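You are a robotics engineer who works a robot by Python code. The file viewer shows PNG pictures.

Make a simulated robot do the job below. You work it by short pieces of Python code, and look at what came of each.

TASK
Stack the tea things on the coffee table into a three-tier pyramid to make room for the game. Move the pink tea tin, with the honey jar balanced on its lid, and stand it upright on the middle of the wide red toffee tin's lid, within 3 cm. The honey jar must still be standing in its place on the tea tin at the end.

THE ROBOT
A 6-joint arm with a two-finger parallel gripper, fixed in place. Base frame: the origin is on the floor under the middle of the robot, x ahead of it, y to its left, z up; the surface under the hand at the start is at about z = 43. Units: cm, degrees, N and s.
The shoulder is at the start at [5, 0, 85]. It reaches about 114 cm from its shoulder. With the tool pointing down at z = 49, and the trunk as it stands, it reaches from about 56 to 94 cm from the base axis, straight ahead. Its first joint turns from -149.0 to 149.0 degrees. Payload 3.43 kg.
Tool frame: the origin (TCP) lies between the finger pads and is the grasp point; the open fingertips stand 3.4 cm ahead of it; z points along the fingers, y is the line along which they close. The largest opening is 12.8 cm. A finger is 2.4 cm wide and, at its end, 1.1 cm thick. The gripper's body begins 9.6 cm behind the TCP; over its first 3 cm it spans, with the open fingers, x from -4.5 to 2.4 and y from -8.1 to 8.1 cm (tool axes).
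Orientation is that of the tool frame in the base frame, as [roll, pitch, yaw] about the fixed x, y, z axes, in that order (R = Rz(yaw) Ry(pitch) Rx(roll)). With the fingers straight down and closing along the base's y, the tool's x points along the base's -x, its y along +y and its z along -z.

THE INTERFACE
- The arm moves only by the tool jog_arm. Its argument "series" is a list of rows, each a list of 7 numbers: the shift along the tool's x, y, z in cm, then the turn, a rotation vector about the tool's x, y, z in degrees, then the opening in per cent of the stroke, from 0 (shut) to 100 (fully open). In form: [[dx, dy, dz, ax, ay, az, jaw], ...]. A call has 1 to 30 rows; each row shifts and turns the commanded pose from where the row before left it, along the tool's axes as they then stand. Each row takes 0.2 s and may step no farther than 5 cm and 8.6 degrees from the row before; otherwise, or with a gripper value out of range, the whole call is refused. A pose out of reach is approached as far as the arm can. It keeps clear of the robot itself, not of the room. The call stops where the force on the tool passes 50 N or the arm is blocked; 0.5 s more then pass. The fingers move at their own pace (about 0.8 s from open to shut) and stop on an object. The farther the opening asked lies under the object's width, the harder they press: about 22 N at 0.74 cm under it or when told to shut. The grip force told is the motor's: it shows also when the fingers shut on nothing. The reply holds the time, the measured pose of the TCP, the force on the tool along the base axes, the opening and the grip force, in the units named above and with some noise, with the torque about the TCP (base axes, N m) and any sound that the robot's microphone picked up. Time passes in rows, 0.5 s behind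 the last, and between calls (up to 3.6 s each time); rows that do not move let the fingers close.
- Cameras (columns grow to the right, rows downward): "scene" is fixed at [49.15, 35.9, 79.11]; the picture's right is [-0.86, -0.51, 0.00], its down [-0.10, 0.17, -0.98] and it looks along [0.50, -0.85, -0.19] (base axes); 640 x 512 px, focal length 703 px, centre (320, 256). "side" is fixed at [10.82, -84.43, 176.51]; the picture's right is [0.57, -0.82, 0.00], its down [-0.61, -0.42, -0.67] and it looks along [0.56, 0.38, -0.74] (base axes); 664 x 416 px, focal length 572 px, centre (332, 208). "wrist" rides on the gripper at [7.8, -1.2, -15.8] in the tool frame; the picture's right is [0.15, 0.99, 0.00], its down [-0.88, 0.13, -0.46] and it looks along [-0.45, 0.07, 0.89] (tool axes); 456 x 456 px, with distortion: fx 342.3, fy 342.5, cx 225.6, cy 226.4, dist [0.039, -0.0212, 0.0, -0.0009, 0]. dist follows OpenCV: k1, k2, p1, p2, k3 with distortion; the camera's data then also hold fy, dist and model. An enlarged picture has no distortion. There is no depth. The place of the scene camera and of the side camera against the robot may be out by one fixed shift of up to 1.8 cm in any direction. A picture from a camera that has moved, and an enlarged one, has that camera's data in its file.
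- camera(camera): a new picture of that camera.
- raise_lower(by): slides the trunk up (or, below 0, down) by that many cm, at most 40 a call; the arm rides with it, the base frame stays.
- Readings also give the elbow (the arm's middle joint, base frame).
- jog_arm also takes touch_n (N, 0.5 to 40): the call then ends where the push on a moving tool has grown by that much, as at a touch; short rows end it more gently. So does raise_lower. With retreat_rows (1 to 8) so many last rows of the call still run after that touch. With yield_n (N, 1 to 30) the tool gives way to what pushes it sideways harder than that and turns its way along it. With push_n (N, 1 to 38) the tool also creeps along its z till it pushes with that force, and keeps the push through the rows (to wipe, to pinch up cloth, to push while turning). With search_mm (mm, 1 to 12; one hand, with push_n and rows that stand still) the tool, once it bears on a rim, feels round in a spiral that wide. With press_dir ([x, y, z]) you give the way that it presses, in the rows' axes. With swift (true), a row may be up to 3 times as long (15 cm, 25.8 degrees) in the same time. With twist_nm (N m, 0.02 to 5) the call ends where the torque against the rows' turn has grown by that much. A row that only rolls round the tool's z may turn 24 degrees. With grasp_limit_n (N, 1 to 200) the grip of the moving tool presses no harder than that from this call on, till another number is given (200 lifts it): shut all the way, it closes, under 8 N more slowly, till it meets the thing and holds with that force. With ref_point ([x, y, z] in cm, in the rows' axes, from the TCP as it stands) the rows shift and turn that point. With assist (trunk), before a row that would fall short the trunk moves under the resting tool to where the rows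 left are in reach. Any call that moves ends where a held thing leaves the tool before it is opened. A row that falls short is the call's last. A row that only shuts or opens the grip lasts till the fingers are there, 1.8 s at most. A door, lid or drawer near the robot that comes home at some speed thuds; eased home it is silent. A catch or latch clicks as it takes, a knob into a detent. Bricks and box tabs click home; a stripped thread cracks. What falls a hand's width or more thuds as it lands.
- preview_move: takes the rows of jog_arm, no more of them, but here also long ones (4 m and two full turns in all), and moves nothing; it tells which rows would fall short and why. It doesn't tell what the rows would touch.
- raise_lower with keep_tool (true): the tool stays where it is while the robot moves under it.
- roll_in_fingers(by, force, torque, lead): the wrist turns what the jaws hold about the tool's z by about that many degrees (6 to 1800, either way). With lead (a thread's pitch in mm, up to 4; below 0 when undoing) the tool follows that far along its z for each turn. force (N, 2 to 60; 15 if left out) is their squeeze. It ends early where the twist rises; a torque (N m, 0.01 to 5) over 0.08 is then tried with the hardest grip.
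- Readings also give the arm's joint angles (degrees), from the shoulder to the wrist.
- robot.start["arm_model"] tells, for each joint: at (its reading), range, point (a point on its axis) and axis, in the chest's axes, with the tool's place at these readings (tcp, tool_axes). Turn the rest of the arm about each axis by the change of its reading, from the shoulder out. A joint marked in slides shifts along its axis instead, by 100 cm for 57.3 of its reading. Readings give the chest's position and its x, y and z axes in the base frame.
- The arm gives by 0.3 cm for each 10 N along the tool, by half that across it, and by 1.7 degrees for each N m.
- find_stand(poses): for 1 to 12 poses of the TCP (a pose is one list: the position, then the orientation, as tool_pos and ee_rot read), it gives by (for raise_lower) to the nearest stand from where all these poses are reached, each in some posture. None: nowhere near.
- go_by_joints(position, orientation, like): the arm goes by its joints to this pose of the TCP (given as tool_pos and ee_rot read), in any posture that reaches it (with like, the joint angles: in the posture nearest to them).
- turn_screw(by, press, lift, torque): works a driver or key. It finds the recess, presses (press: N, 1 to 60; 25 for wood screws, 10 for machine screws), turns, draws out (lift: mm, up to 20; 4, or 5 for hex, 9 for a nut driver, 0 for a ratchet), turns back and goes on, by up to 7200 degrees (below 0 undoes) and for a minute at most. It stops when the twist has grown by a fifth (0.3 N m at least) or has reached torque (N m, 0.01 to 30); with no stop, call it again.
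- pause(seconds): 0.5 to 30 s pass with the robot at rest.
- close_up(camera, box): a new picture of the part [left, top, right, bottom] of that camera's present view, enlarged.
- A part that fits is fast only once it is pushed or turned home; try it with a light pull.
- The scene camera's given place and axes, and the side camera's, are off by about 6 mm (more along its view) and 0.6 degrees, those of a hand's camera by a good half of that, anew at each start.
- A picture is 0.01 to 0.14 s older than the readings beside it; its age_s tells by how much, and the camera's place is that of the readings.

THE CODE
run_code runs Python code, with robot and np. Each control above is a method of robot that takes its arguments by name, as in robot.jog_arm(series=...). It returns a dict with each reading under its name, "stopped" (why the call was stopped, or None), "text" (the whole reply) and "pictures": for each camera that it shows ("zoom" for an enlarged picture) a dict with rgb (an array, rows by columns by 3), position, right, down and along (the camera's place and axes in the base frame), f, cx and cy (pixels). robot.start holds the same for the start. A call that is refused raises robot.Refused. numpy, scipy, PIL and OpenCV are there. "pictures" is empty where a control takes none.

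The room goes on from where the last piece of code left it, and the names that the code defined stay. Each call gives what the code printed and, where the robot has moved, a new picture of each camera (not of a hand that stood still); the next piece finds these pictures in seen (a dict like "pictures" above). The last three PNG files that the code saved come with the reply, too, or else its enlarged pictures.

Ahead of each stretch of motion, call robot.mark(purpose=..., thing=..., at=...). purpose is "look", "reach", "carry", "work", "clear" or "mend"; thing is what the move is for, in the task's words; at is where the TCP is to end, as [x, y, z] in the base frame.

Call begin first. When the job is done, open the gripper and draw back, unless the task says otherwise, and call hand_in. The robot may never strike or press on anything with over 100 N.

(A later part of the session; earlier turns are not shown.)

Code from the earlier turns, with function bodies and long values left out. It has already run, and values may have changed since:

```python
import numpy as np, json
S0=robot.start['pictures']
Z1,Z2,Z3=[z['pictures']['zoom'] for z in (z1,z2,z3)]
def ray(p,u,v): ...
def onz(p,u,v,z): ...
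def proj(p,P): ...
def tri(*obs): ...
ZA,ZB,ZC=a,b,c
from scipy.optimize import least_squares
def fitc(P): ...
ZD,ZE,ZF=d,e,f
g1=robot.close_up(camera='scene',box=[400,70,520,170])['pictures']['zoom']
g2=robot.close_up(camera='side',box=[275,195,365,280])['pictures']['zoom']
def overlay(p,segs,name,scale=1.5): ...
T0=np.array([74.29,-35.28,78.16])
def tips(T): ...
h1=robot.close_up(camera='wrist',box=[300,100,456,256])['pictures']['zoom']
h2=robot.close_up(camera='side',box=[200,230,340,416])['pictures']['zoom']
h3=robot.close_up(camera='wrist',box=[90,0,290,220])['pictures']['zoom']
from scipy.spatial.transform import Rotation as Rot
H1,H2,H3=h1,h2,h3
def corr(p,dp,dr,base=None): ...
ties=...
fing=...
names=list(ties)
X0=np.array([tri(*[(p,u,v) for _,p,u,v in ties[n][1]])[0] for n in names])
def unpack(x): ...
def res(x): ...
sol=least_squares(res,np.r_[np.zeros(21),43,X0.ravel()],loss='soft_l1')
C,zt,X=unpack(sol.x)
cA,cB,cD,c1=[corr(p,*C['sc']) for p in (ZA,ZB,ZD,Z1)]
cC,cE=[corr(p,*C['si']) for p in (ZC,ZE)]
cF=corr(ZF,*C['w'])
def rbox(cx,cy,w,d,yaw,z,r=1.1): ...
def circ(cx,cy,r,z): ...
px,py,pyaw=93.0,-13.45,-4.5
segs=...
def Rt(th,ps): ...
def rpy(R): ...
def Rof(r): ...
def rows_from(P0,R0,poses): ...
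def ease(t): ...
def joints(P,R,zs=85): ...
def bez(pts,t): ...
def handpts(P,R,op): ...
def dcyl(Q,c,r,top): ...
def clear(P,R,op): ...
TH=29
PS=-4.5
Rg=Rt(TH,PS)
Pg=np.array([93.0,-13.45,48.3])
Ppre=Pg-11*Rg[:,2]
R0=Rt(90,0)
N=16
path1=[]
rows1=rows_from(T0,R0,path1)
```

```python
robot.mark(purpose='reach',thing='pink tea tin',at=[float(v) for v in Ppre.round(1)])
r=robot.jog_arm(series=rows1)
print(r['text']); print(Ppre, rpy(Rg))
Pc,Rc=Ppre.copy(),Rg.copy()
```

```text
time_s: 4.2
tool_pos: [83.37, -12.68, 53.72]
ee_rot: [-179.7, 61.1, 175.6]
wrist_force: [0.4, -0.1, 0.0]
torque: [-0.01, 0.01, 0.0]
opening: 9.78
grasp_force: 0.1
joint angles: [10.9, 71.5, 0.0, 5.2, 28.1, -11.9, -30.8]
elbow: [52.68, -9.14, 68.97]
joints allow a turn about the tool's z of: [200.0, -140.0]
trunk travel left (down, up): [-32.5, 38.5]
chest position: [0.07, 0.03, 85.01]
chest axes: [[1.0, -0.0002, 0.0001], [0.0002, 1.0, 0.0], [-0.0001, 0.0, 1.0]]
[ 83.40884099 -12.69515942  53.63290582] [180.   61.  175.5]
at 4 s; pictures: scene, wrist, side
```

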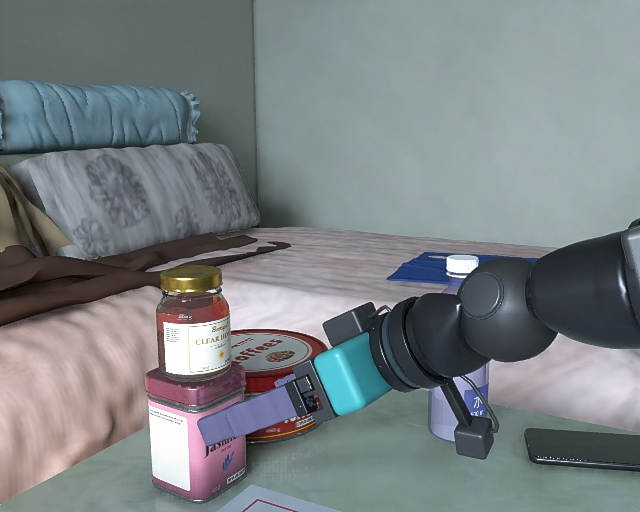

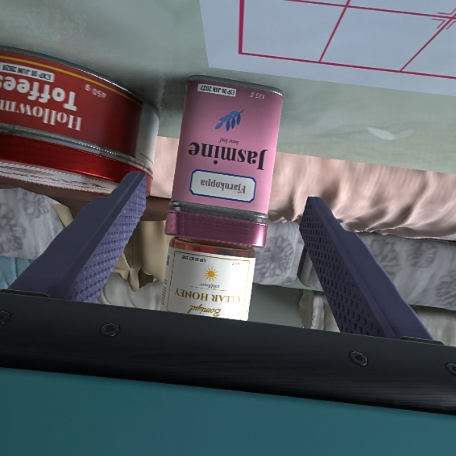

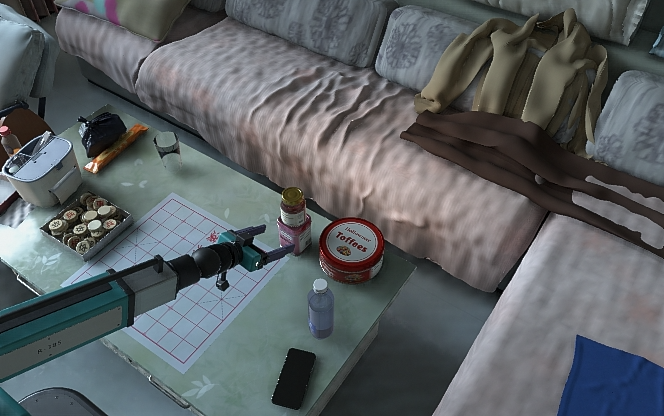

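```python
S1=dict(seen)
w1=robot.close_up(camera='wrist',box=[110,55,340,285])['pictures']['zoom']
s1=robot.close_up(camera='side',box=[220,175,390,290])['pictures']['zoom']
k1=robot.close_up(camera='scene',box=[130,250,510,512])['pictures']['zoom']
P1=np.array(r['tool_pos']);R1=Rof(r)
def wc(p,R):
    dp,dr=C['w']; return corr(p,R@R0.T@dp,R@R0.T@dr)
cw1=wc(w1,R1); ck1=corr(k1,*C['sc']); cs1=corr(s1,*C['si'])
def ftips(P,R,op):
    return [[P+R@np.array([dx,s*(op/2+dy),3.4]) for dx,dy in [(-1.2,0),(1.2,0),(1.2,1.1),(-1.2,1.1),(-1.2,0)]] for s in(1,-1)]
segs=[rbox(px,py,7.4,7.4,pyaw,zt),rbox(px,py,7.4,7.4,pyaw,52),rbox(px,py,7.6,7.6,pyaw,54.3),circ(px,py,3.5,60),circ(px,py,2.9,64.4),circ(97.7,-29.95,9.0,50.9),circ(97.7,-29.95,8.9,zt)]+ftips(P1,R1,9.78)
overlay(cw1,segs,'o1.png',2);overlay(cs1,segs,'o2.png',1.6);overlay(ck1,segs,'o3.png',1.6)
cs=corr(S1['scene'],*C['sc'])
for u,v in[(323,325),(372,303),(332,345),(484,459),(456,452),(492,440)]:
    o,d=ray(cs,u,v); n=R1[:,1]
    for yy in (0,2):
        X_=o+d*((P1+yy*n-o)@n)/(d@n); print((u,v),yy,(R1.T@(X_-P1)).round(1),X_.round(1))
```

```text
(323, 325) 0 [-4.2  0.  -8.8] [ 77.7 -12.2  61.6]
(323, 325) 2 [ -4.1   2.  -10.4] [ 76.4 -10.1  62.4]
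(372, 303) 0 [ -4.1  -0.  -14.3] [ 72.9 -11.8  64.2]
(372, 303) 2 [ -4.1   2.  -15.6] [71.9 -9.7 64.9]
(332, 345) 0 [-2.3 -0.  -8.9] [ 76.8 -12.1  60. ]
(332, 345) 2 [ -2.4   2.  -10.4] [ 75.6 -10.   60.8]
(484, 459) 0 [  9.9  -0.  -17.7] [ 63.2 -11.   53.6]
(484, 459) 2 [  9.3   2.  -18.9] [62.6 -9.  54.7]
(456, 452) 0 [  8.9  -0.  -15.7] [ 65.4 -11.2  53.6]
(456, 452) 2 [  8.3   2.  -17. ] [64.7 -9.1 54.6]
(492, 440) 0 [  8.7  -0.  -19. ] [ 62.6 -11.   55.3]
(492, 440) 2 [  8.2   2.  -20.1] [62.  -8.9 56.3]
at 4 s; pictures: o1.png, o2.png, o3.png
```

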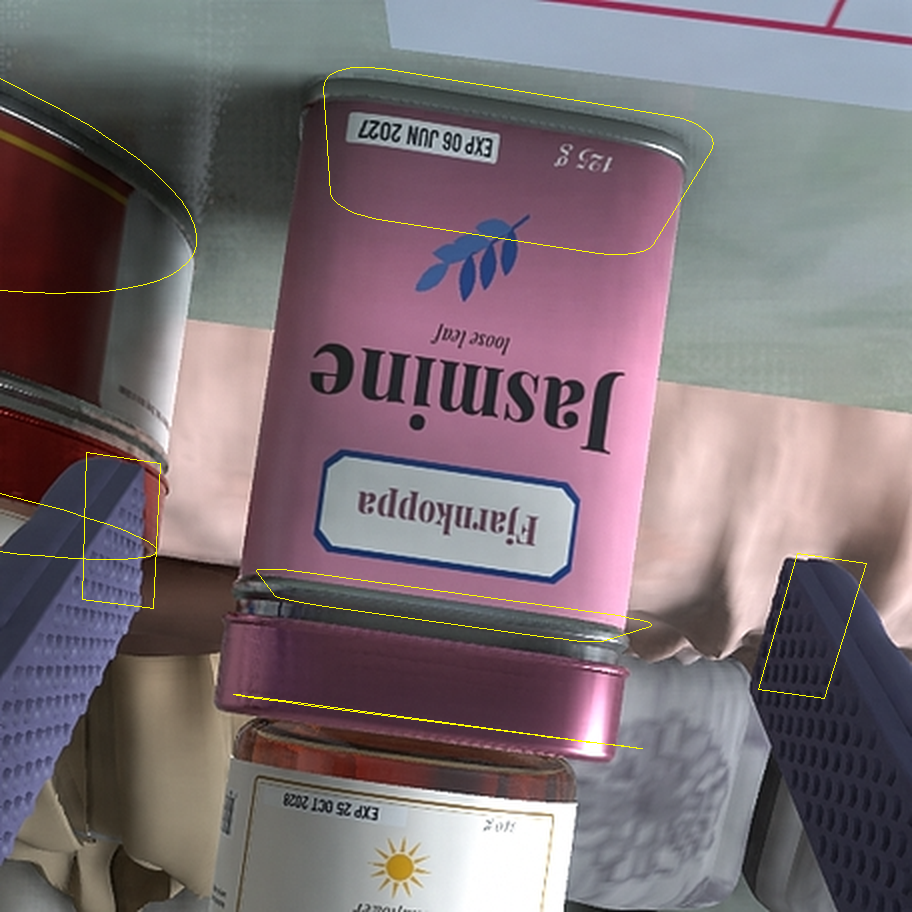

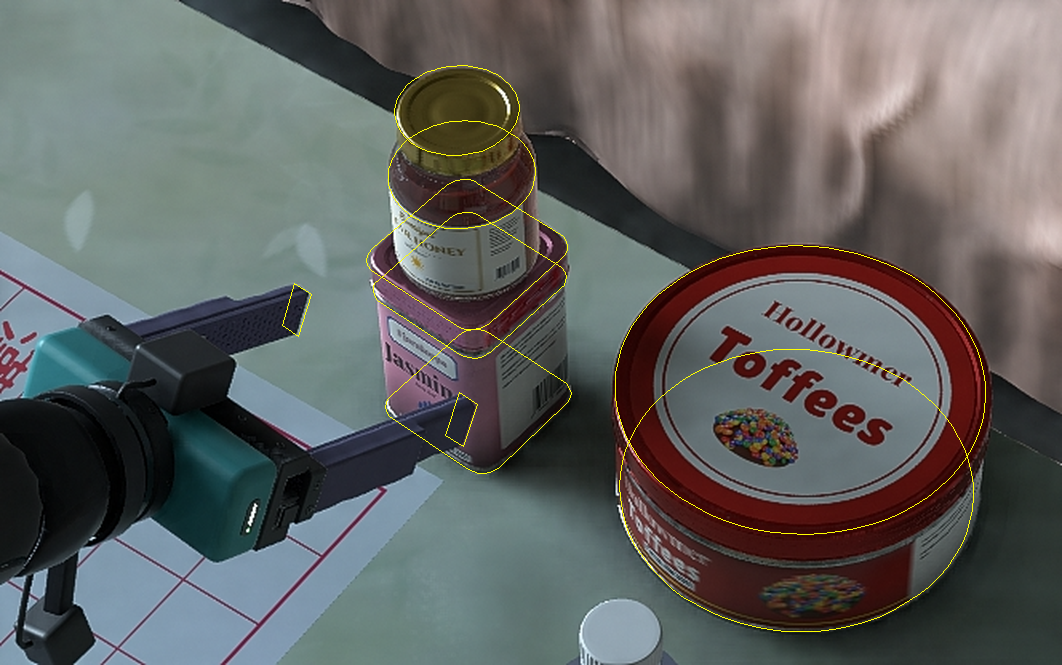

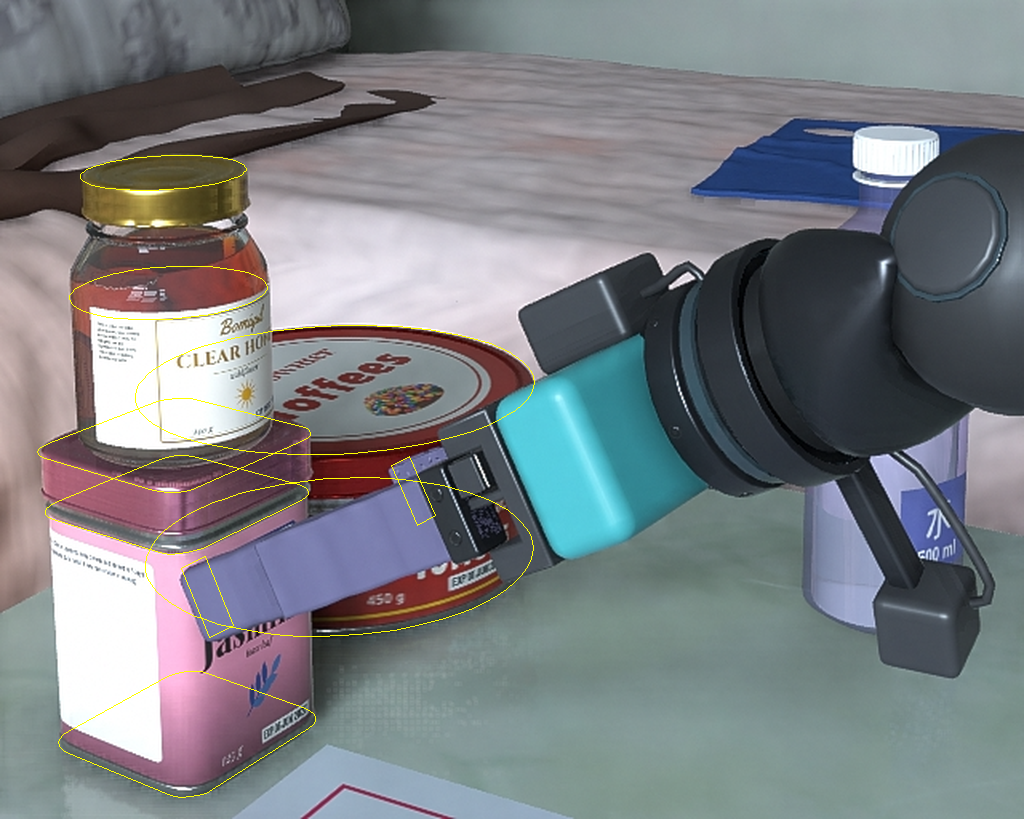

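```python
w2=robot.close_up(camera='wrist',box=[190,0,456,266])['pictures']['zoom']
w3=robot.close_up(camera='wrist',box=[100,150,350,290])['pictures']['zoom']
k2=robot.close_up(camera='scene',box=[140,370,260,512])['pictures']['zoom']
for p in (S1['wrist'],w1,w2,w3): print(p['position'],p['along'],p['right'],p['f'],p['cx'],p['cy'])
```

```text
[ 65.6  -12.57  54.53] [ 0.9993 -0.0125 -0.0349] [ 0.0078  0.9913 -0.1312] 342.3 225.6 226.4
[ 65.6  -12.57  54.53] [ 0.9993 -0.0125 -0.0349] [ 0.0078  0.9913 -0.1312] 682.1 228.9 338.9
[ 65.6  -12.57  54.53] [ 0.9993 -0.0125 -0.0349] [ 0.0078  0.9913 -0.1312] 592.7 61.5 386.9
[ 65.6  -12.57  54.53] [ 0.9993 -0.0125 -0.0349] [ 0.0078  0.9913 -0.1312] 627.4 228.8 239.6
at 4 s; pictures: 023_zoom.png, 024_zoom.png, 025_zoom.png
```

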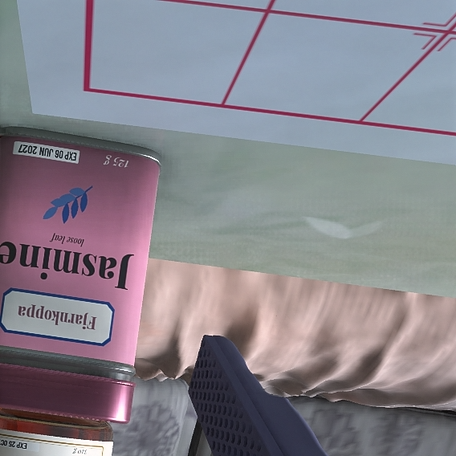

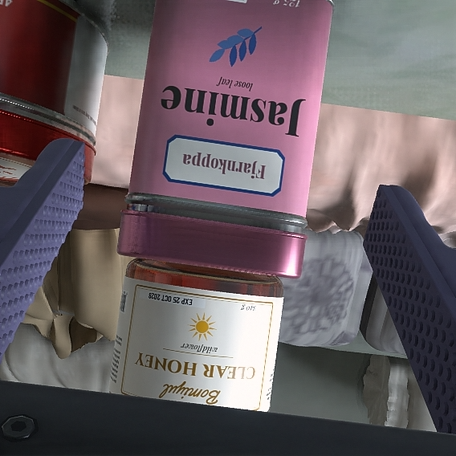

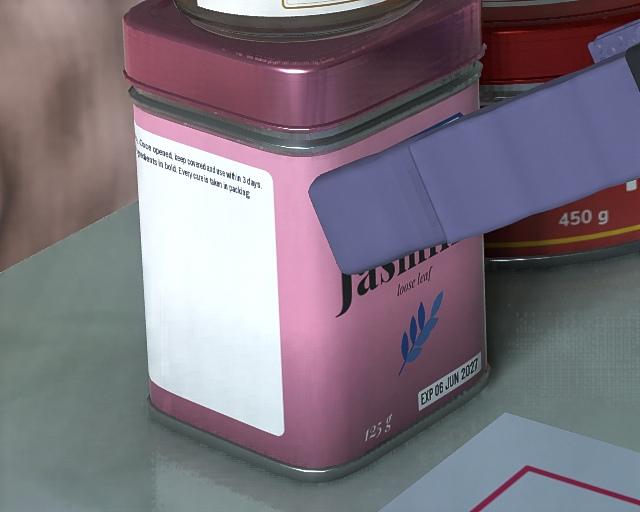

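```python
ties2={k:(a,list(b)) for k,(a,b) in ties.items()}
ties2['redcorner'][1].append(('w1',w2,87,90))
ties2['papercorner'][1].append(('w1',w2,32,113))
ties2['cannon'][1].append(('w1',w2,443,33))
ties2['expL']=(0,[('sc',ZA,409,403),('si',ZC,251,316),('w1',w1,498/2,163/2)])
ties2['leaf'][1].append(('w1',w1,472/2,257/2))
ties2['125'][1].append(('w1',w1,585/2,158/2))
ties2['sun']=(0,[('sc',ZB,398,364),('w1',w1,400/2,867/2)])
ties2['jarlid']=(0,[('sc',ZB,288,63),('si',s1,458/1.6,109/1.6)])
ties2['candy'][1].append(('si',s1,756/1.6,438/1.6))
fing2=[(c,p,u,v,T0+np.array(o)) for c,p,u,v,o in fing]
fing2+=[('w1',w1,141/2,459/2,P1+R1@[1.2,-4.89,3.4]),('w1',w1,786/2,558/2,P1+R1@[1.2,4.89,3.4]),('w1',w1,749/2,688/2,P1+R1@[-1.2,4.89,3.4]),
        ('si',s1,308/1.6,293/1.6,P1+R1@[-1.2,4.89,3.4]),('si',s1,298/1.6,336/1.6,P1+R1@[1.2,4.89,3.4])]
names=list(ties2)
X0=np.array([tri(*[(p,u,v) for _,p,u,v in ties2[n][1]])[0] for n in names])
# silhouettes of the pink body (vertical edges) and bottom rim points
sil=[('w1',w1,296/2,170/2,-1),('w1',w1,245/2,560/2,-1),('w1',w1,678/2,230/2,1),('w1',w1,629/2,600/2,1),
     ('sc',k2,135,130,1),('sc',k2,149,380,1),('sc',k2,486,330,-1),('sc',k2,483,230,-1),
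     ('si',ZC,194,180,1),('si',ZC,205,275,1),('si',ZC,403,180,-1),('si',ZC,406,260,-1)]
bot=[('sc',ZA,200,443),('sc',ZA,285,480),('sc',ZA,410,440),('si',ZC,250,327),('si',ZC,370,319),('w1',w1,400/2,80/2),('w1',w1,620/2,122/2)]
def sdf(Q,b):
    cx,cy,w,yaw,rr=b; c,s=np.cos(np.radians(yaw)),np.sin(np.radians(yaw)); d=Q[...,:2]-[cx,cy]
    q=np.abs(np.stack([c*d[...,0]+s*d[...,1],-s*d[...,0]+c*d[...,1]],-1))-(w/2-rr)
    return np.linalg.norm(np.maximum(q,0),axis=-1)+np.minimum(q.max(-1),0)-rr
def unpack2(x):
    sh=x[:3]; M=R1@R0.T
    Cc={'sc':(sh+x[3:6],x[6:9]),'si':(sh+x[9:12],x[12:15]),'w':(x[15:18],x[18:21]),'w1':(M@x[15:18]+x[22:25],M@x[18:21]+x[25:28])}
    return Cc,x[21],x[28:33],x[33:].reshape(-1,3)
def res2(x):
    Cc,z_,b,X=unpack2(x); r=[x[:3]/1.0,x[3:6]/.4,x[6:9]/.4,x[9:12]/.4,x[12:15]/.4,x[15:18]/.25,x[18:21]/.25,[(z_-43)/.4],x[22:25]/.06,x[25:28]/.12,[(b[4]-1.1)/.3]]
    def rr(c,p,u,v,P,s):
        q=corr(p,*Cc[c]); return (proj(q,P)[0]-[u,v])/q['f']*np.linalg.norm(P-q['position'])/s
    for n,P in zip(names,X):
        if ties2[n][0]: r.append([(P[2]-z_)/.02])
        if n in('expL','leaf','125'): r.append([sdf(P,b)/.04])
        for c,p,u,v in ties2[n][1]: r.append(rr(c,p,u,v,P,.12 if c=='si' else .07))
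    for c,p,u,v,P in fing2: r.append(rr(c,p,u,v,P,.1))
    B=rbox(b[0],b[1],b[2],b[2],b[3],0,b[4])[:,:2]
    for c,p,u,v,s in sil:
        o,d=ray(corr(p,*Cc[c]),u,v); n=np.array([-d[1],d[0]]);n/=np.linalg.norm(n)
        r.append([np.max(s*((B-o[:2])@n))/.06])
    for c,p,u,v in bot: r.append([(sdf(onz(corr(p,*Cc[c]),u,v,z_+.05),b)-.05)/.1])
    return np.concatenate(r)
sol2=least_squares(res2,np.r_[sol.x[:22],np.zeros(6),93,-13.5,7.4,-4.5,1.1,X0.ravel()],loss='soft_l1')
C2,zt2,b,X=unpack2(sol2.x); print({k:(a.round(2),b_.round(2)) for k,(a,b_) in C2.items()},zt2,b.round(2))
for n,P in zip(names,X): print(n,P.round(2))
print(np.abs(sol2.fun).max(), np.sqrt((sol2.fun**2).mean()))
cw1=corr(w1,*C2['w1']);cs1=corr(s1,*C2['si']);ck1=corr(k1,*C2['sc'])
for z in (50.6,50.9,51.2):
    print(z,'side',fitc([onz(cs1,u/1.6,v/1.6,z) for u,v in [(654,385),(951,388),(803,272),(803,504),(700,303),(905,470),(700,470)]]),
      'wrist',fitc([onz(corr(ZF,*C2['w']),u,v,z) for u,v in [(70,266),(372,268),(220,143),(200,385),(118,178),(330,182),(330,352)]]),
      'scene',fitc([onz(corr(ZD,*C2['sc']),u,v,z) for u,v in [(442,130),(240,69),(150,76),(360,85),(200,216),(330,199),(415,165)]]))
segs=[rbox(b[0],b[1],b[2],b[2],b[3],z,b[4]) for z in(zt2,52,54.4)]+ftips(P1,R1,9.78)+[circ(97.7,-30.0,9.0,50.9),circ(97.7,-30,8.9,zt2)]
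overlay(cw1,segs,'o1.png',2);overlay(cs1,segs,'o2.png',1.6);overlay(corr(ZA,*C2['sc']),segs,'o3.png',1.6)
```

```text
{'sc': (array([ 0.09,  0.8 , -0.61]), array([ 0.04, -0.68, -0.15])), 'si': (array([ 0.34,  1.53, -1.2 ]), array([-0.07, -0.14,  0.16])), 'w': (array([-0.4 ,  0.05,  0.37]), array([-0.4 , -0.02, -0.12])), 'w1': (array([-0.53,  0.17, -0.18]), array([-0.1 ,  0.  , -0.25]))} 43.051047022469156 [ 92.96 -13.65   7.34  -5.3    1.31]
redcorner [ 85.64 -13.25  43.06]
papercorner [ 87.8  -15.35  43.05]
cannon [80.66 -3.81 43.05]
palace [65.95 -8.68 43.05]
pal2 [ 70.88 -13.37  43.05]
pal3 [70.82 -3.92 43.05]
cap [ 73.89 -36.46  63.6 ]
candy [ 93.9  -30.    50.92]
s_end [ 97.14 -34.5   51.09]
expL [ 89.3  -13.35  44.22]
leaf [ 89.28 -13.57  46.  ]
125 [ 89.44 -11.78  43.86]
sun [ 89.43 -13.37  56.94]
jarlid [ 92.92 -13.63  64.48]
1.7013515285703578 0.5930096900378453
50.6 side (array([ 98.04, -29.87]), np.float64(7.2), np.float64(0.06)) wrist (array([ 97.9 , -30.04]), np.float64(7.2), np.float64(0.08)) scene (array([ 98.68, -30.8 ]), np.float64(7.34), np.float64(0.12))
50.9 side (array([ 97.83, -29.99]), np.float64(7.18), np.float64(0.06)) wrist (array([ 97.68, -30.08]), np.float64(7.15), np.float64(0.08)) scene (array([ 98.14, -30.08]), np.float64(7.26), np.float64(0.11))
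51.2 side (array([ 97.62, -30.12]), np.float64(7.16), np.float64(0.06)) wrist (array([ 97.46, -30.12]), np.float64(7.11), np.float64(0.08)) scene (array([ 97.61, -29.35]), np.float64(7.18), np.float64(0.11))
at 4 s; pictures: o1.png, o2.png, o3.png
```

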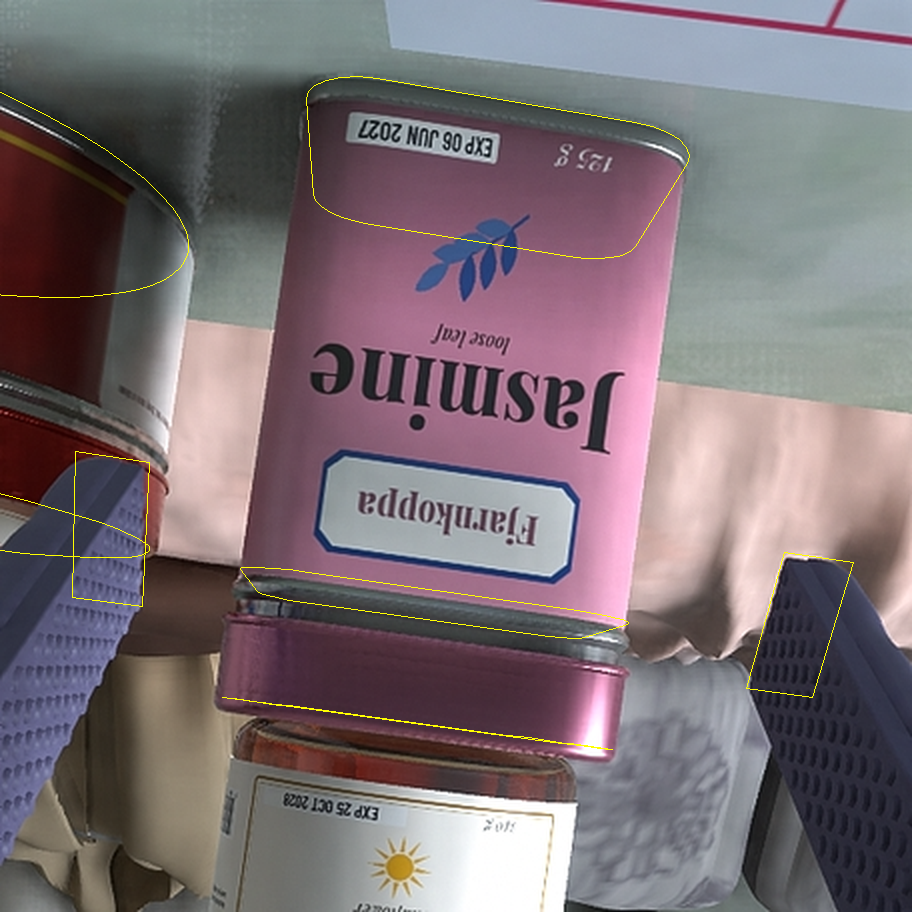

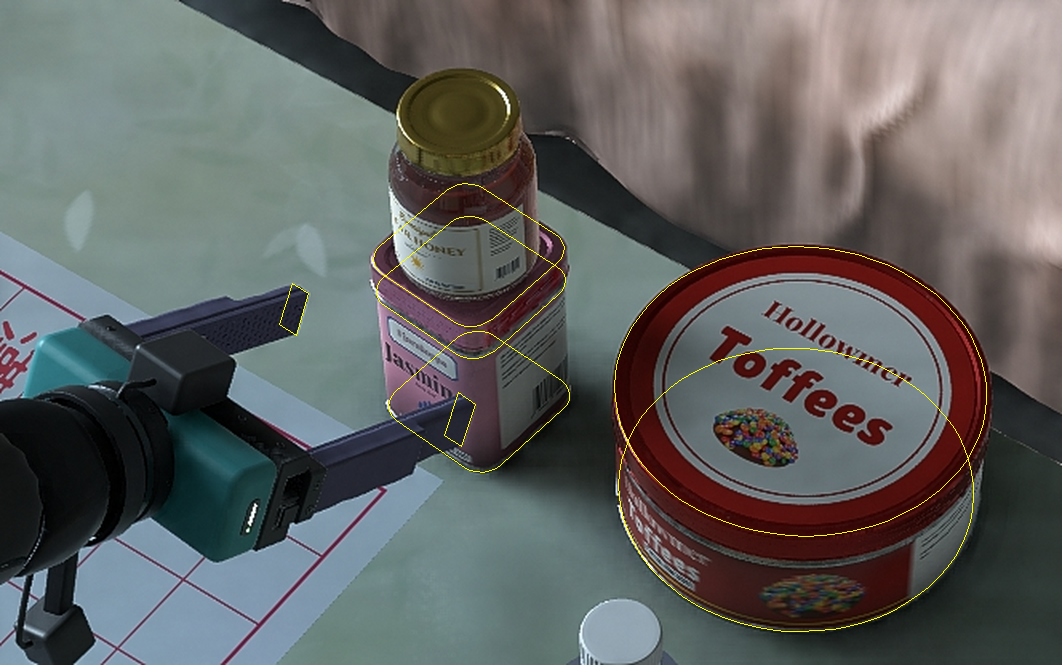

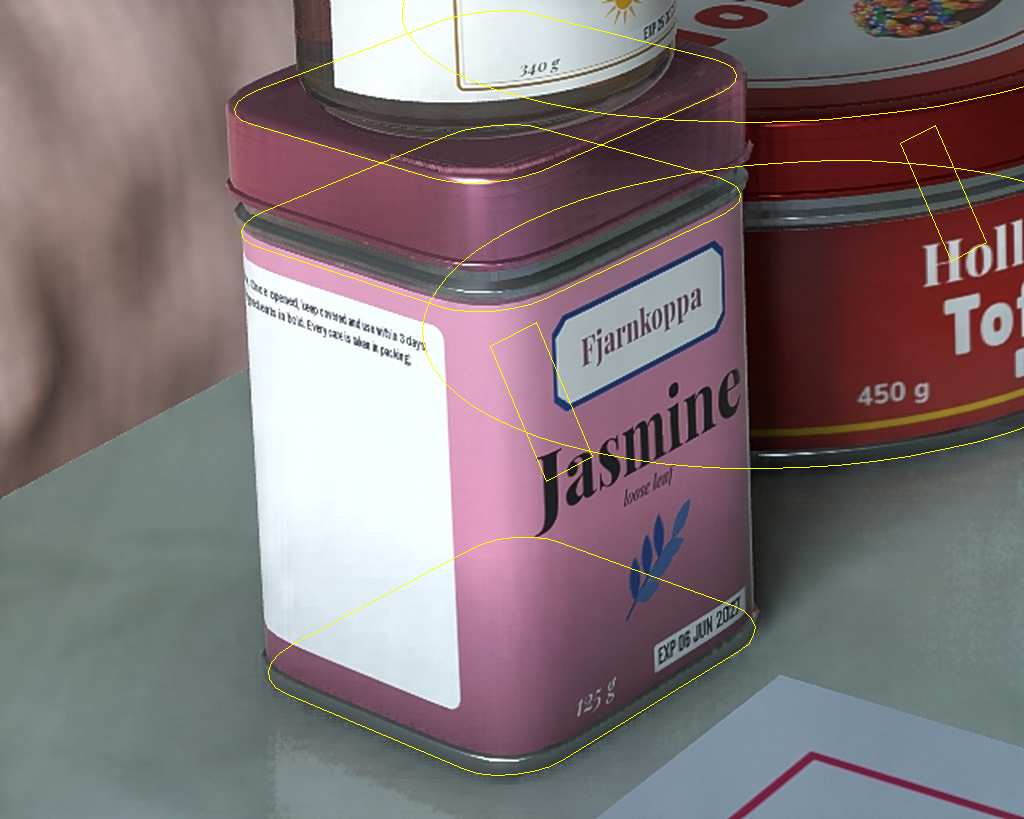

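```python
PS=-5.3;Rg=Rt(TH,PS);Pg=np.array([92.96,-13.65,48.65])
print(clear(Pg,Rg,9.78))
N=9;path=[]
for i in range(1,N+1):
    s=ease(i/N)
    path.append((bez([Pc,Pg-6*Rg[:,2],Pg],s),Rt(TH,-4.5+(PS+4.5)*min(1,2*s)),76))
robot.mark(purpose='reach',thing='pink tea tin',at=[float(v) for v in Pg.round(1)])
r=robot.jog_arm(series=rows_from(Pc,Rc,path)); Pc,Rc=Pg.copy(),Rg.copy()
print(r['text'])
w4=robot.close_up(camera='wrist',box=[80,100,380,330])['pictures']['zoom']
s4=robot.close_up(camera='side',box=[250,180,350,280])['pictures']['zoom']
k4=robot.close_up(camera='scene',box=[130,250,420,512])['pictures']['zoom']
```

```text
{'bottle': 13.1, 'red': 1.1, 'jar': 2.2, 'table': np.float64(3.1)}
time_s: 6.4
tool_pos: [92.86, -13.59, 48.71]
ee_rot: [-179.8, 61.1, 174.7]
wrist_force: [0.4, 0.4, -0.1]
torque: [-0.03, -0.02, 0.02]
opening: 9.78
grasp_force: 0.1
joint angles: [9.9, 70.2, 0.0, 11.3, 22.6, -9.9, -24.5]
elbow: [62.13, -10.13, 63.99]
joints allow a turn about the tool's z of: [200.0, -150.0]
trunk travel left (down, up): [-32.5, 38.5]
chest position: [0.07, 0.03, 85.01]
chest axes: [[1.0, -0.0001, 0.0001], [0.0001, 1.0, 0.0], [-0.0001, 0.0, 1.0]]
at 6 s; pictures: scene, wrist, side, 027_zoom.png, 028_zoom.png, 029_zoom.png
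```

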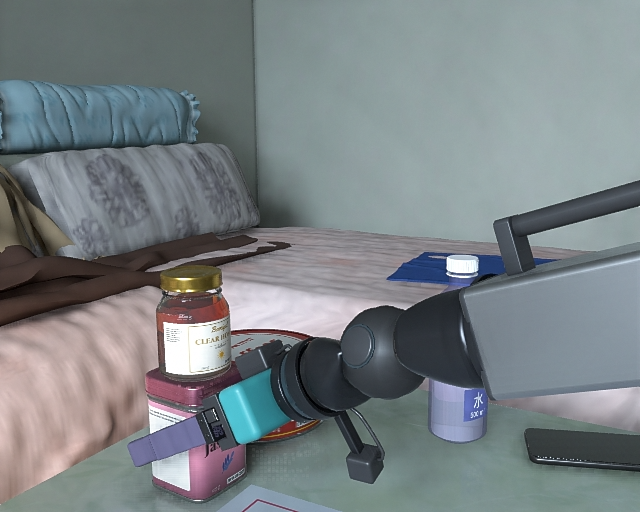

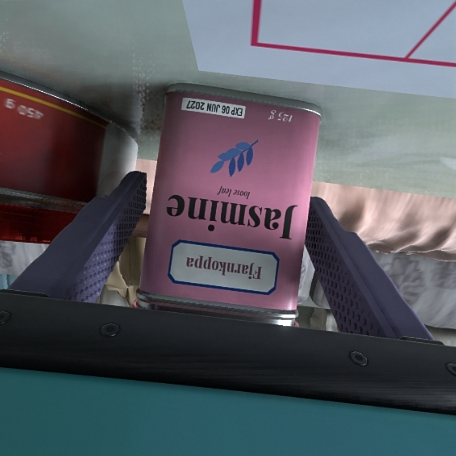

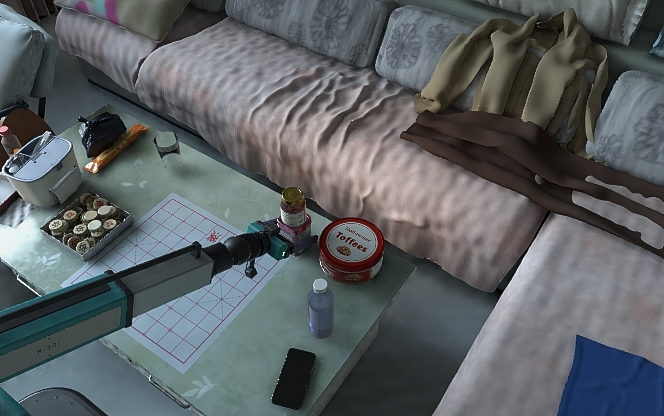

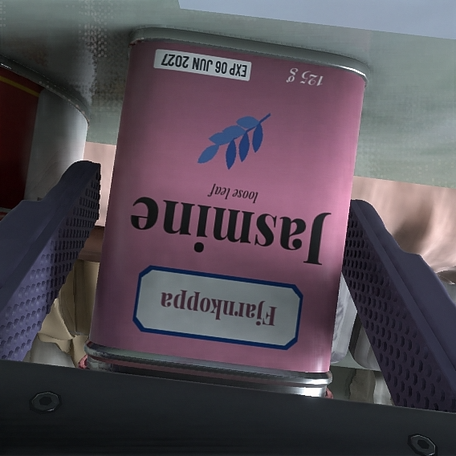

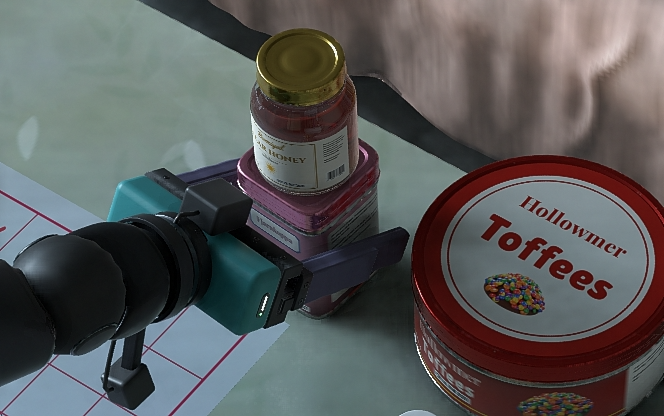

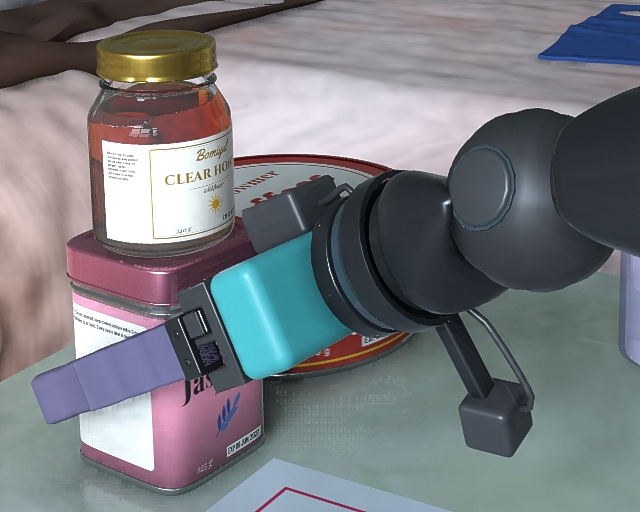

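```python
S2=dict(seen);P2=np.array(r['tool_pos']);R2=Rof(r)
cw4=corr(w4,*C2['w1'])
segs=[rbox(b[0],b[1],b[2],b[2],b[3],z,b[4]) for z in(zt2,48,52.1)]+ftips(P2,R2,9.78)
overlay(cw4,segs,'o1.png',2)
B=rbox(b[0],b[1],b[2],b[2],b[3],0,b[4])[:,:2]
for u,v,s in[(126,70,-1),(91,330,-1),(362,110,1),(332,360,1)]:
    o,d=ray(cw4,u,v); n=np.array([-d[1],d[0]]);n/=np.linalg.norm(n); print(s,np.max(s*((B-o[:2])@n)).round(2))
print(Rg.T@(np.array([b[0],b[1],P2[2]])-P2))
```

```text
-1 0.15
-1 0.2
1 -0.16
1 -0.19
[-0.05208128 -0.05420504  0.09395712]
at 6 s; pictures: o1.png
```

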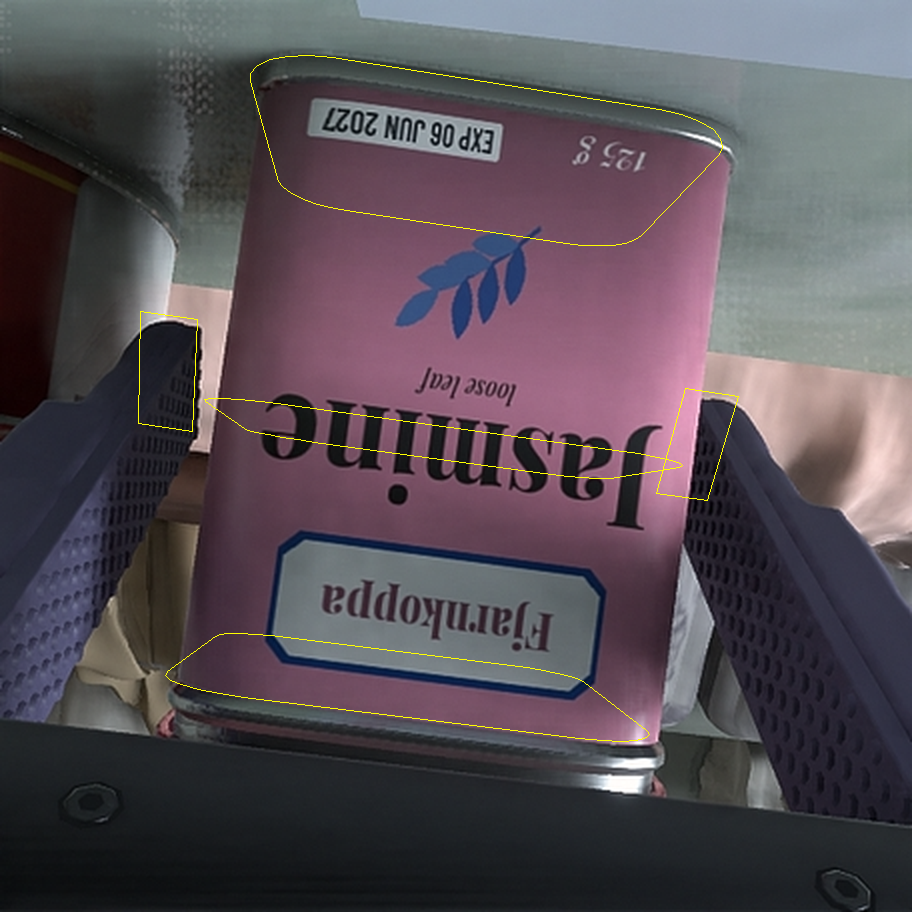

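```python
robot.mark(purpose='reach',thing='pink tea tin',at=[float(v) for v in Pg.round(1)])
r=robot.jog_arm(series=[[0,0,0,0,0,0,j] for j in (66,60,56,40)])
print(r['text'])
w5=robot.close_up(camera='wrist',box=[80,100,380,330])['pictures']['zoom']
k5=robot.close_up(camera='scene',box=[130,250,420,512])['pictures']['zoom']
```

```text
time_s: 8.2
tool_pos: [92.85, -13.59, 48.7]
ee_rot: [179.9, 61.1, 174.7]
wrist_force: [-0.5, 0.3, 0.3]
mean force: [-0.15, -0.61, -0.01]
torque: [0.03, -0.03, 0.03]
opening: 7.36
grasp_force: 21.7
joint angles: [9.9, 70.1, 0.0, 11.3, 23.8, -9.9, -25.7]
elbow: [61.92, -10.16, 63.98]
joints allow a turn about the tool's z of: [200.0, -150.0]
trunk travel left (down, up): [-32.5, 38.5]
chest position: [0.07, 0.03, 85.02]
chest axes: [[1.0, -0.0001, 0.0001], [0.0001, 1.0, 0.0], [-0.0001, 0.0, 1.0]]
at 8 s; pictures: scene, wrist, side, 032_zoom.png, 033_zoom.png
```

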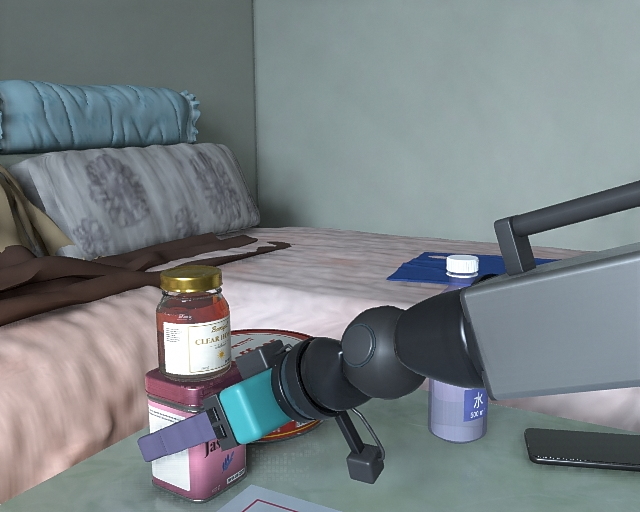

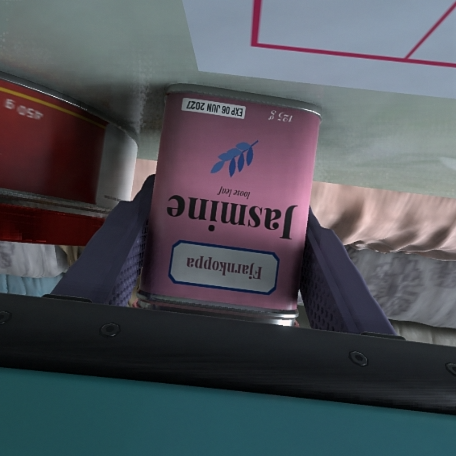

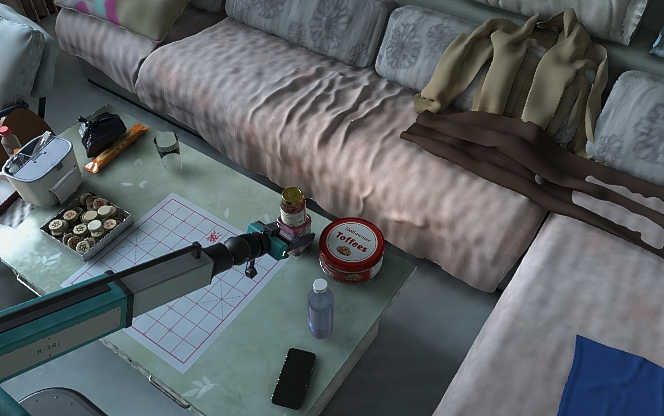

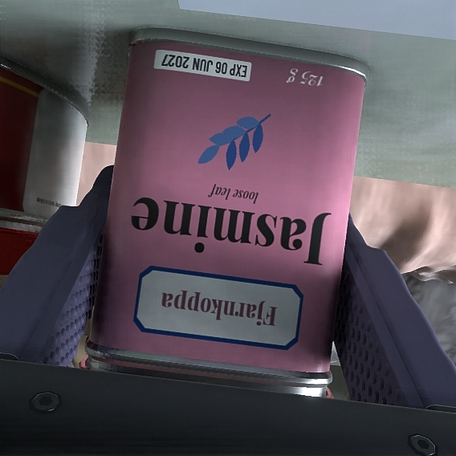

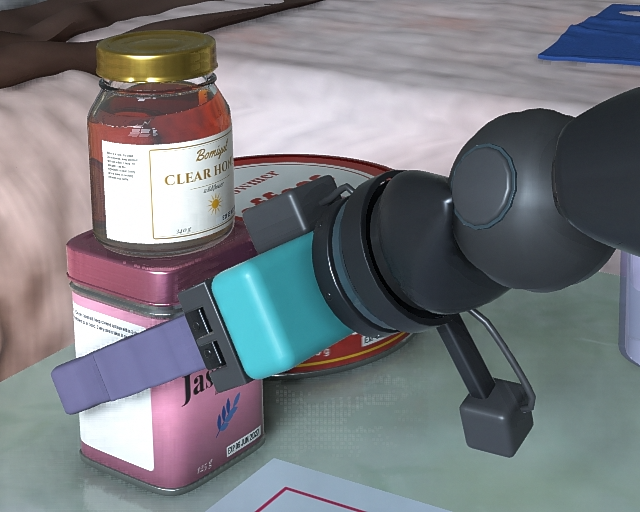

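```python
def mj(t): return t**3*(10-15*t+6*t*t)
Pl=Pg+[0,0,4.0];N=7
path=[(Pg+(Pl-Pg)*ease(i/N),Rg,40) for i in range(1,N+1)]
robot.mark(purpose='carry',thing='pink tea tin with the honey jar',at=[float(v) for v in Pl.round(1)])
r=robot.jog_arm(series=rows_from(Pc,Rc,path)); Pc=Pl.copy()
print(r['text'])
w6=robot.close_up(camera='wrist',box=[80,100,380,330])['pictures']['zoom']
k6=robot.close_up(camera='scene',box=[100,210,400,512])['pictures']['zoom']
```

```text
time_s: 10.0
tool_pos: [92.84, -13.71, 52.54]
ee_rot: [-179.8, 61.0, 174.7]
wrist_force: [0.3, 0.4, -8.0]
torque: [0.0, -0.01, -0.02]
opening: 7.36
grasp_force: 21.9
joint angles: [9.9, 73.2, 0.0, 10.6, 18.4, -12.8, -20.2]
elbow: [62.02, -10.09, 67.29]
joints allow a turn about the tool's z of: [190.0, -150.0]
trunk travel left (down, up): [-32.5, 38.5]
chest position: [0.12, 0.02, 85.01]
chest axes: [[1.0, -0.0001, -0.0006], [0.0001, 1.0, 0.0001], [0.0006, -0.0001, 1.0]]
at 10 s; pictures: scene, wrist, side, 036_zoom.png, 037_zoom.png
```

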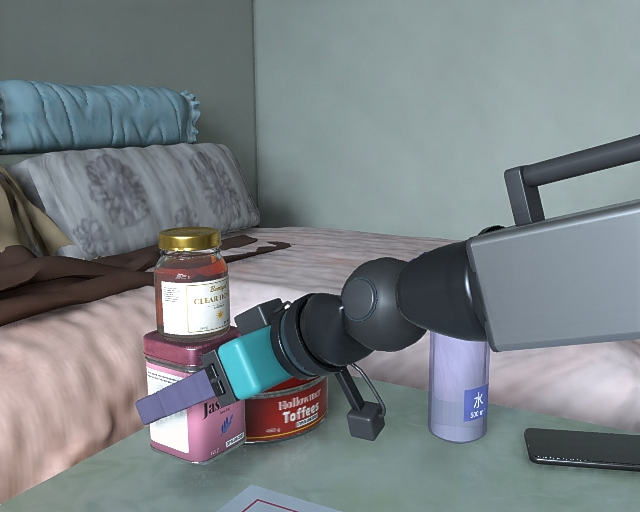

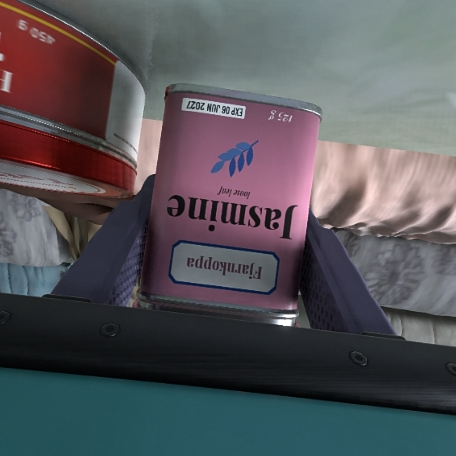

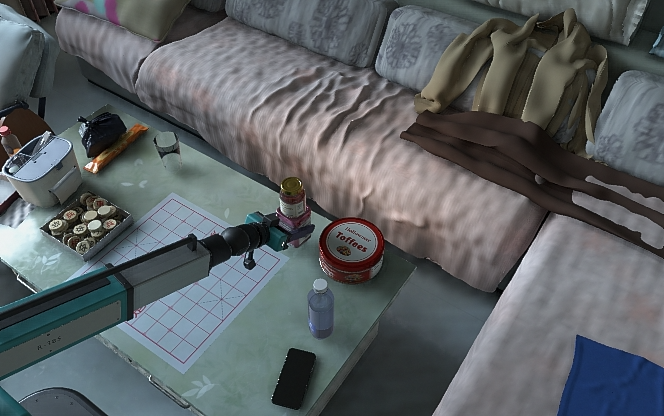

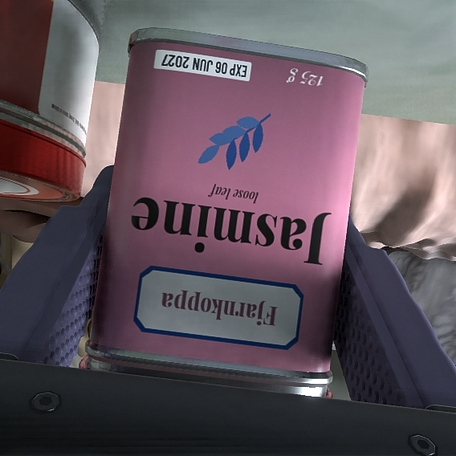

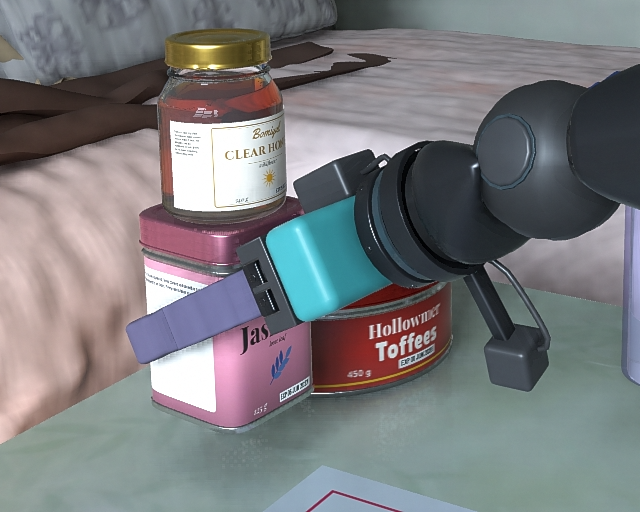

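```python
PD=-18;Ph=np.array([97.8,-30.05,57.9]);N=20
path=[]
for i in range(1,N+1):
    s=ease(i/N)
    P=bez([Pc,Pc+[0,0,7.5],[93.6,-16,60.5],[97.8,-30.05,60.8],Ph],s)
    f=(P[1]-Pc[1])/(Ph[1]-Pc[1]); R=Rt(TH,PS+(PD-PS)*f)
    path.append((P,R,40))
    Bt=rbox(P[0],P[1],7.5,7.5,PS+(PD-PS)*f,P[2]-5.8); c_=clear(P,R,7.4); j=joints(P,R)
    print(P.round(1),'tin-red',dcyl(Bt,[97.8,-30.05],9.05,51.1),c_['bottle'],c_['red'],j['j4'],j['j5'])
rows=rows_from(Pc,Rc,path)
pv=robot.preview_move(series=rows)['text'];print(pv)
```

```text
[ 93.  -13.7  52.9] tin-red 3.6 13.1 2.6 18.3 13.1
[ 93.  -13.7  53.5] tin-red 3.6 13.0 2.6 17.6 13.5
[ 93.  -13.7  54.3] tin-red 3.5 13.0 2.6 16.8 14.1
[ 93.  -13.8  55.3] tin-red 3.4 12.9 2.9 15.8 14.9
[ 93.1 -14.1  56.4] tin-red 3.1 12.7 3.4 14.8 15.7
[ 93.2 -14.6  57.4] tin-red 2.6 12.4 4.0 13.7 16.5
[ 93.5 -15.4  58.3] tin-red 2.2 11.8 4.6 12.6 17.2
[ 93.8 -16.5  59. ] tin-red 2.2 11.1 5.3 11.4 17.8
[ 94.2 -17.9  59.5] tin-red 2.6 10.1 5.8 10.1 18.3
[ 94.7 -19.7  59.8] tin-red 2.9 9.1 6.1 8.7 18.6
[ 95.3 -21.6  60. ] tin-red 3.1 8.0 6.3 7.1 18.8
[ 95.9 -23.6  60. ] tin-red 3.1 6.9 6.3 5.5 18.9
[ 96.4 -25.4  59.9] tin-red 3.0 6.0 6.2 3.9 18.8
[ 96.9 -27.1  59.6] tin-red 2.7 5.3 5.9 2.5 18.8
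[ 97.3 -28.4  59.3] tin-red 2.4 4.8 5.6 1.4 18.6
[ 97.6 -29.2  58.9] tin-red 2.0 4.6 5.2 0.6 18.4
[ 97.7 -29.8  58.5] tin-red 1.6 4.4 4.8 0.1 18.2
[ 97.8 -30.   58.2] tin-red 1.3 4.4 4.5 -0.1 17.9
[ 97.8 -30.   58. ] tin-red 1.1 4.4 4.3 -0.2 17.8
[ 97.8 -30.   57.9] tin-red 1.0 4.4 4.2 -0.2 17.7
every row is in reach
at 10 s; pictures: scene, wrist, side
```

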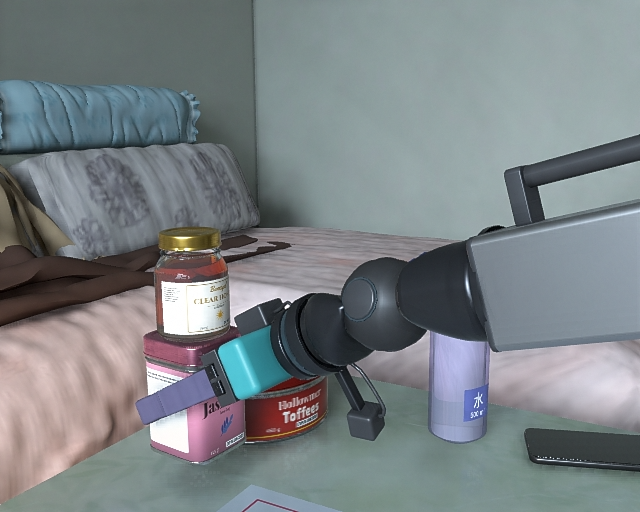

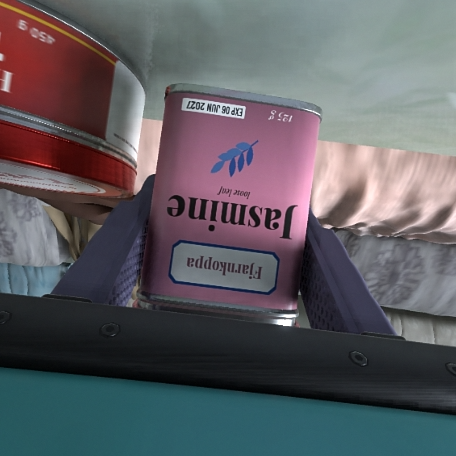

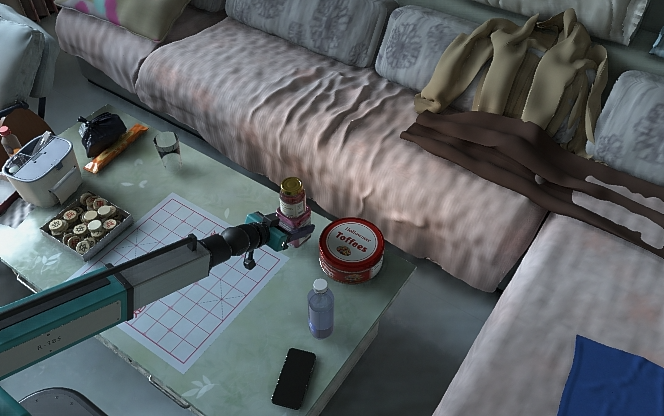

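```python
robot.mark(purpose='carry',thing='pink tea tin with the honey jar',at=[float(v) for v in Ph.round(1)])
r=robot.jog_arm(series=rows); Pc,Rc=Ph.copy(),Rt(TH,PD)
print(r['text'])
s7=robot.close_up(camera='side',box=[290,175,410,295])['pictures']['zoom']
k7=robot.close_up(camera='scene',box=[170,170,470,460])['pictures']['zoom']
segs=[circ(97.8,-30.05,9.0,50.95),circ(97.8,-30.05,7.17,50.95),rbox(97.8,-30.05,7.4,7.4,PD,50.95,1.3)]
overlay(corr(s7,*C2['si']),segs,'o1.png',1.5);overlay(corr(k7,*C2['sc']),segs,'o2.png',1.5)
```

```text
time_s: 15.0
tool_pos: [97.85, -29.97, 57.93]
ee_rot: [-179.5, 61.0, 162.6]
wrist_force: [0.3, 0.4, -7.9]
torque: [-0.01, 0.01, -0.02]
opening: 7.36
grasp_force: 21.5
joint angles: [17.8, 78.8, 0.0, 14.6, -0.6, -17.7, 0.4]
elbow: [67.77, -20.37, 71.81]
joints allow a turn about the tool's z of: [170.0, -170.0]
trunk travel left (down, up): [-32.5, 38.5]
chest position: [0.08, -0.08, 85.0]
chest axes: [[1.0, -0.0001, -0.0007], [0.0001, 1.0, 0.0002], [0.0007, -0.0002, 1.0]]
at 15 s; pictures: scene, wrist, side, o1.png, o2.png
```

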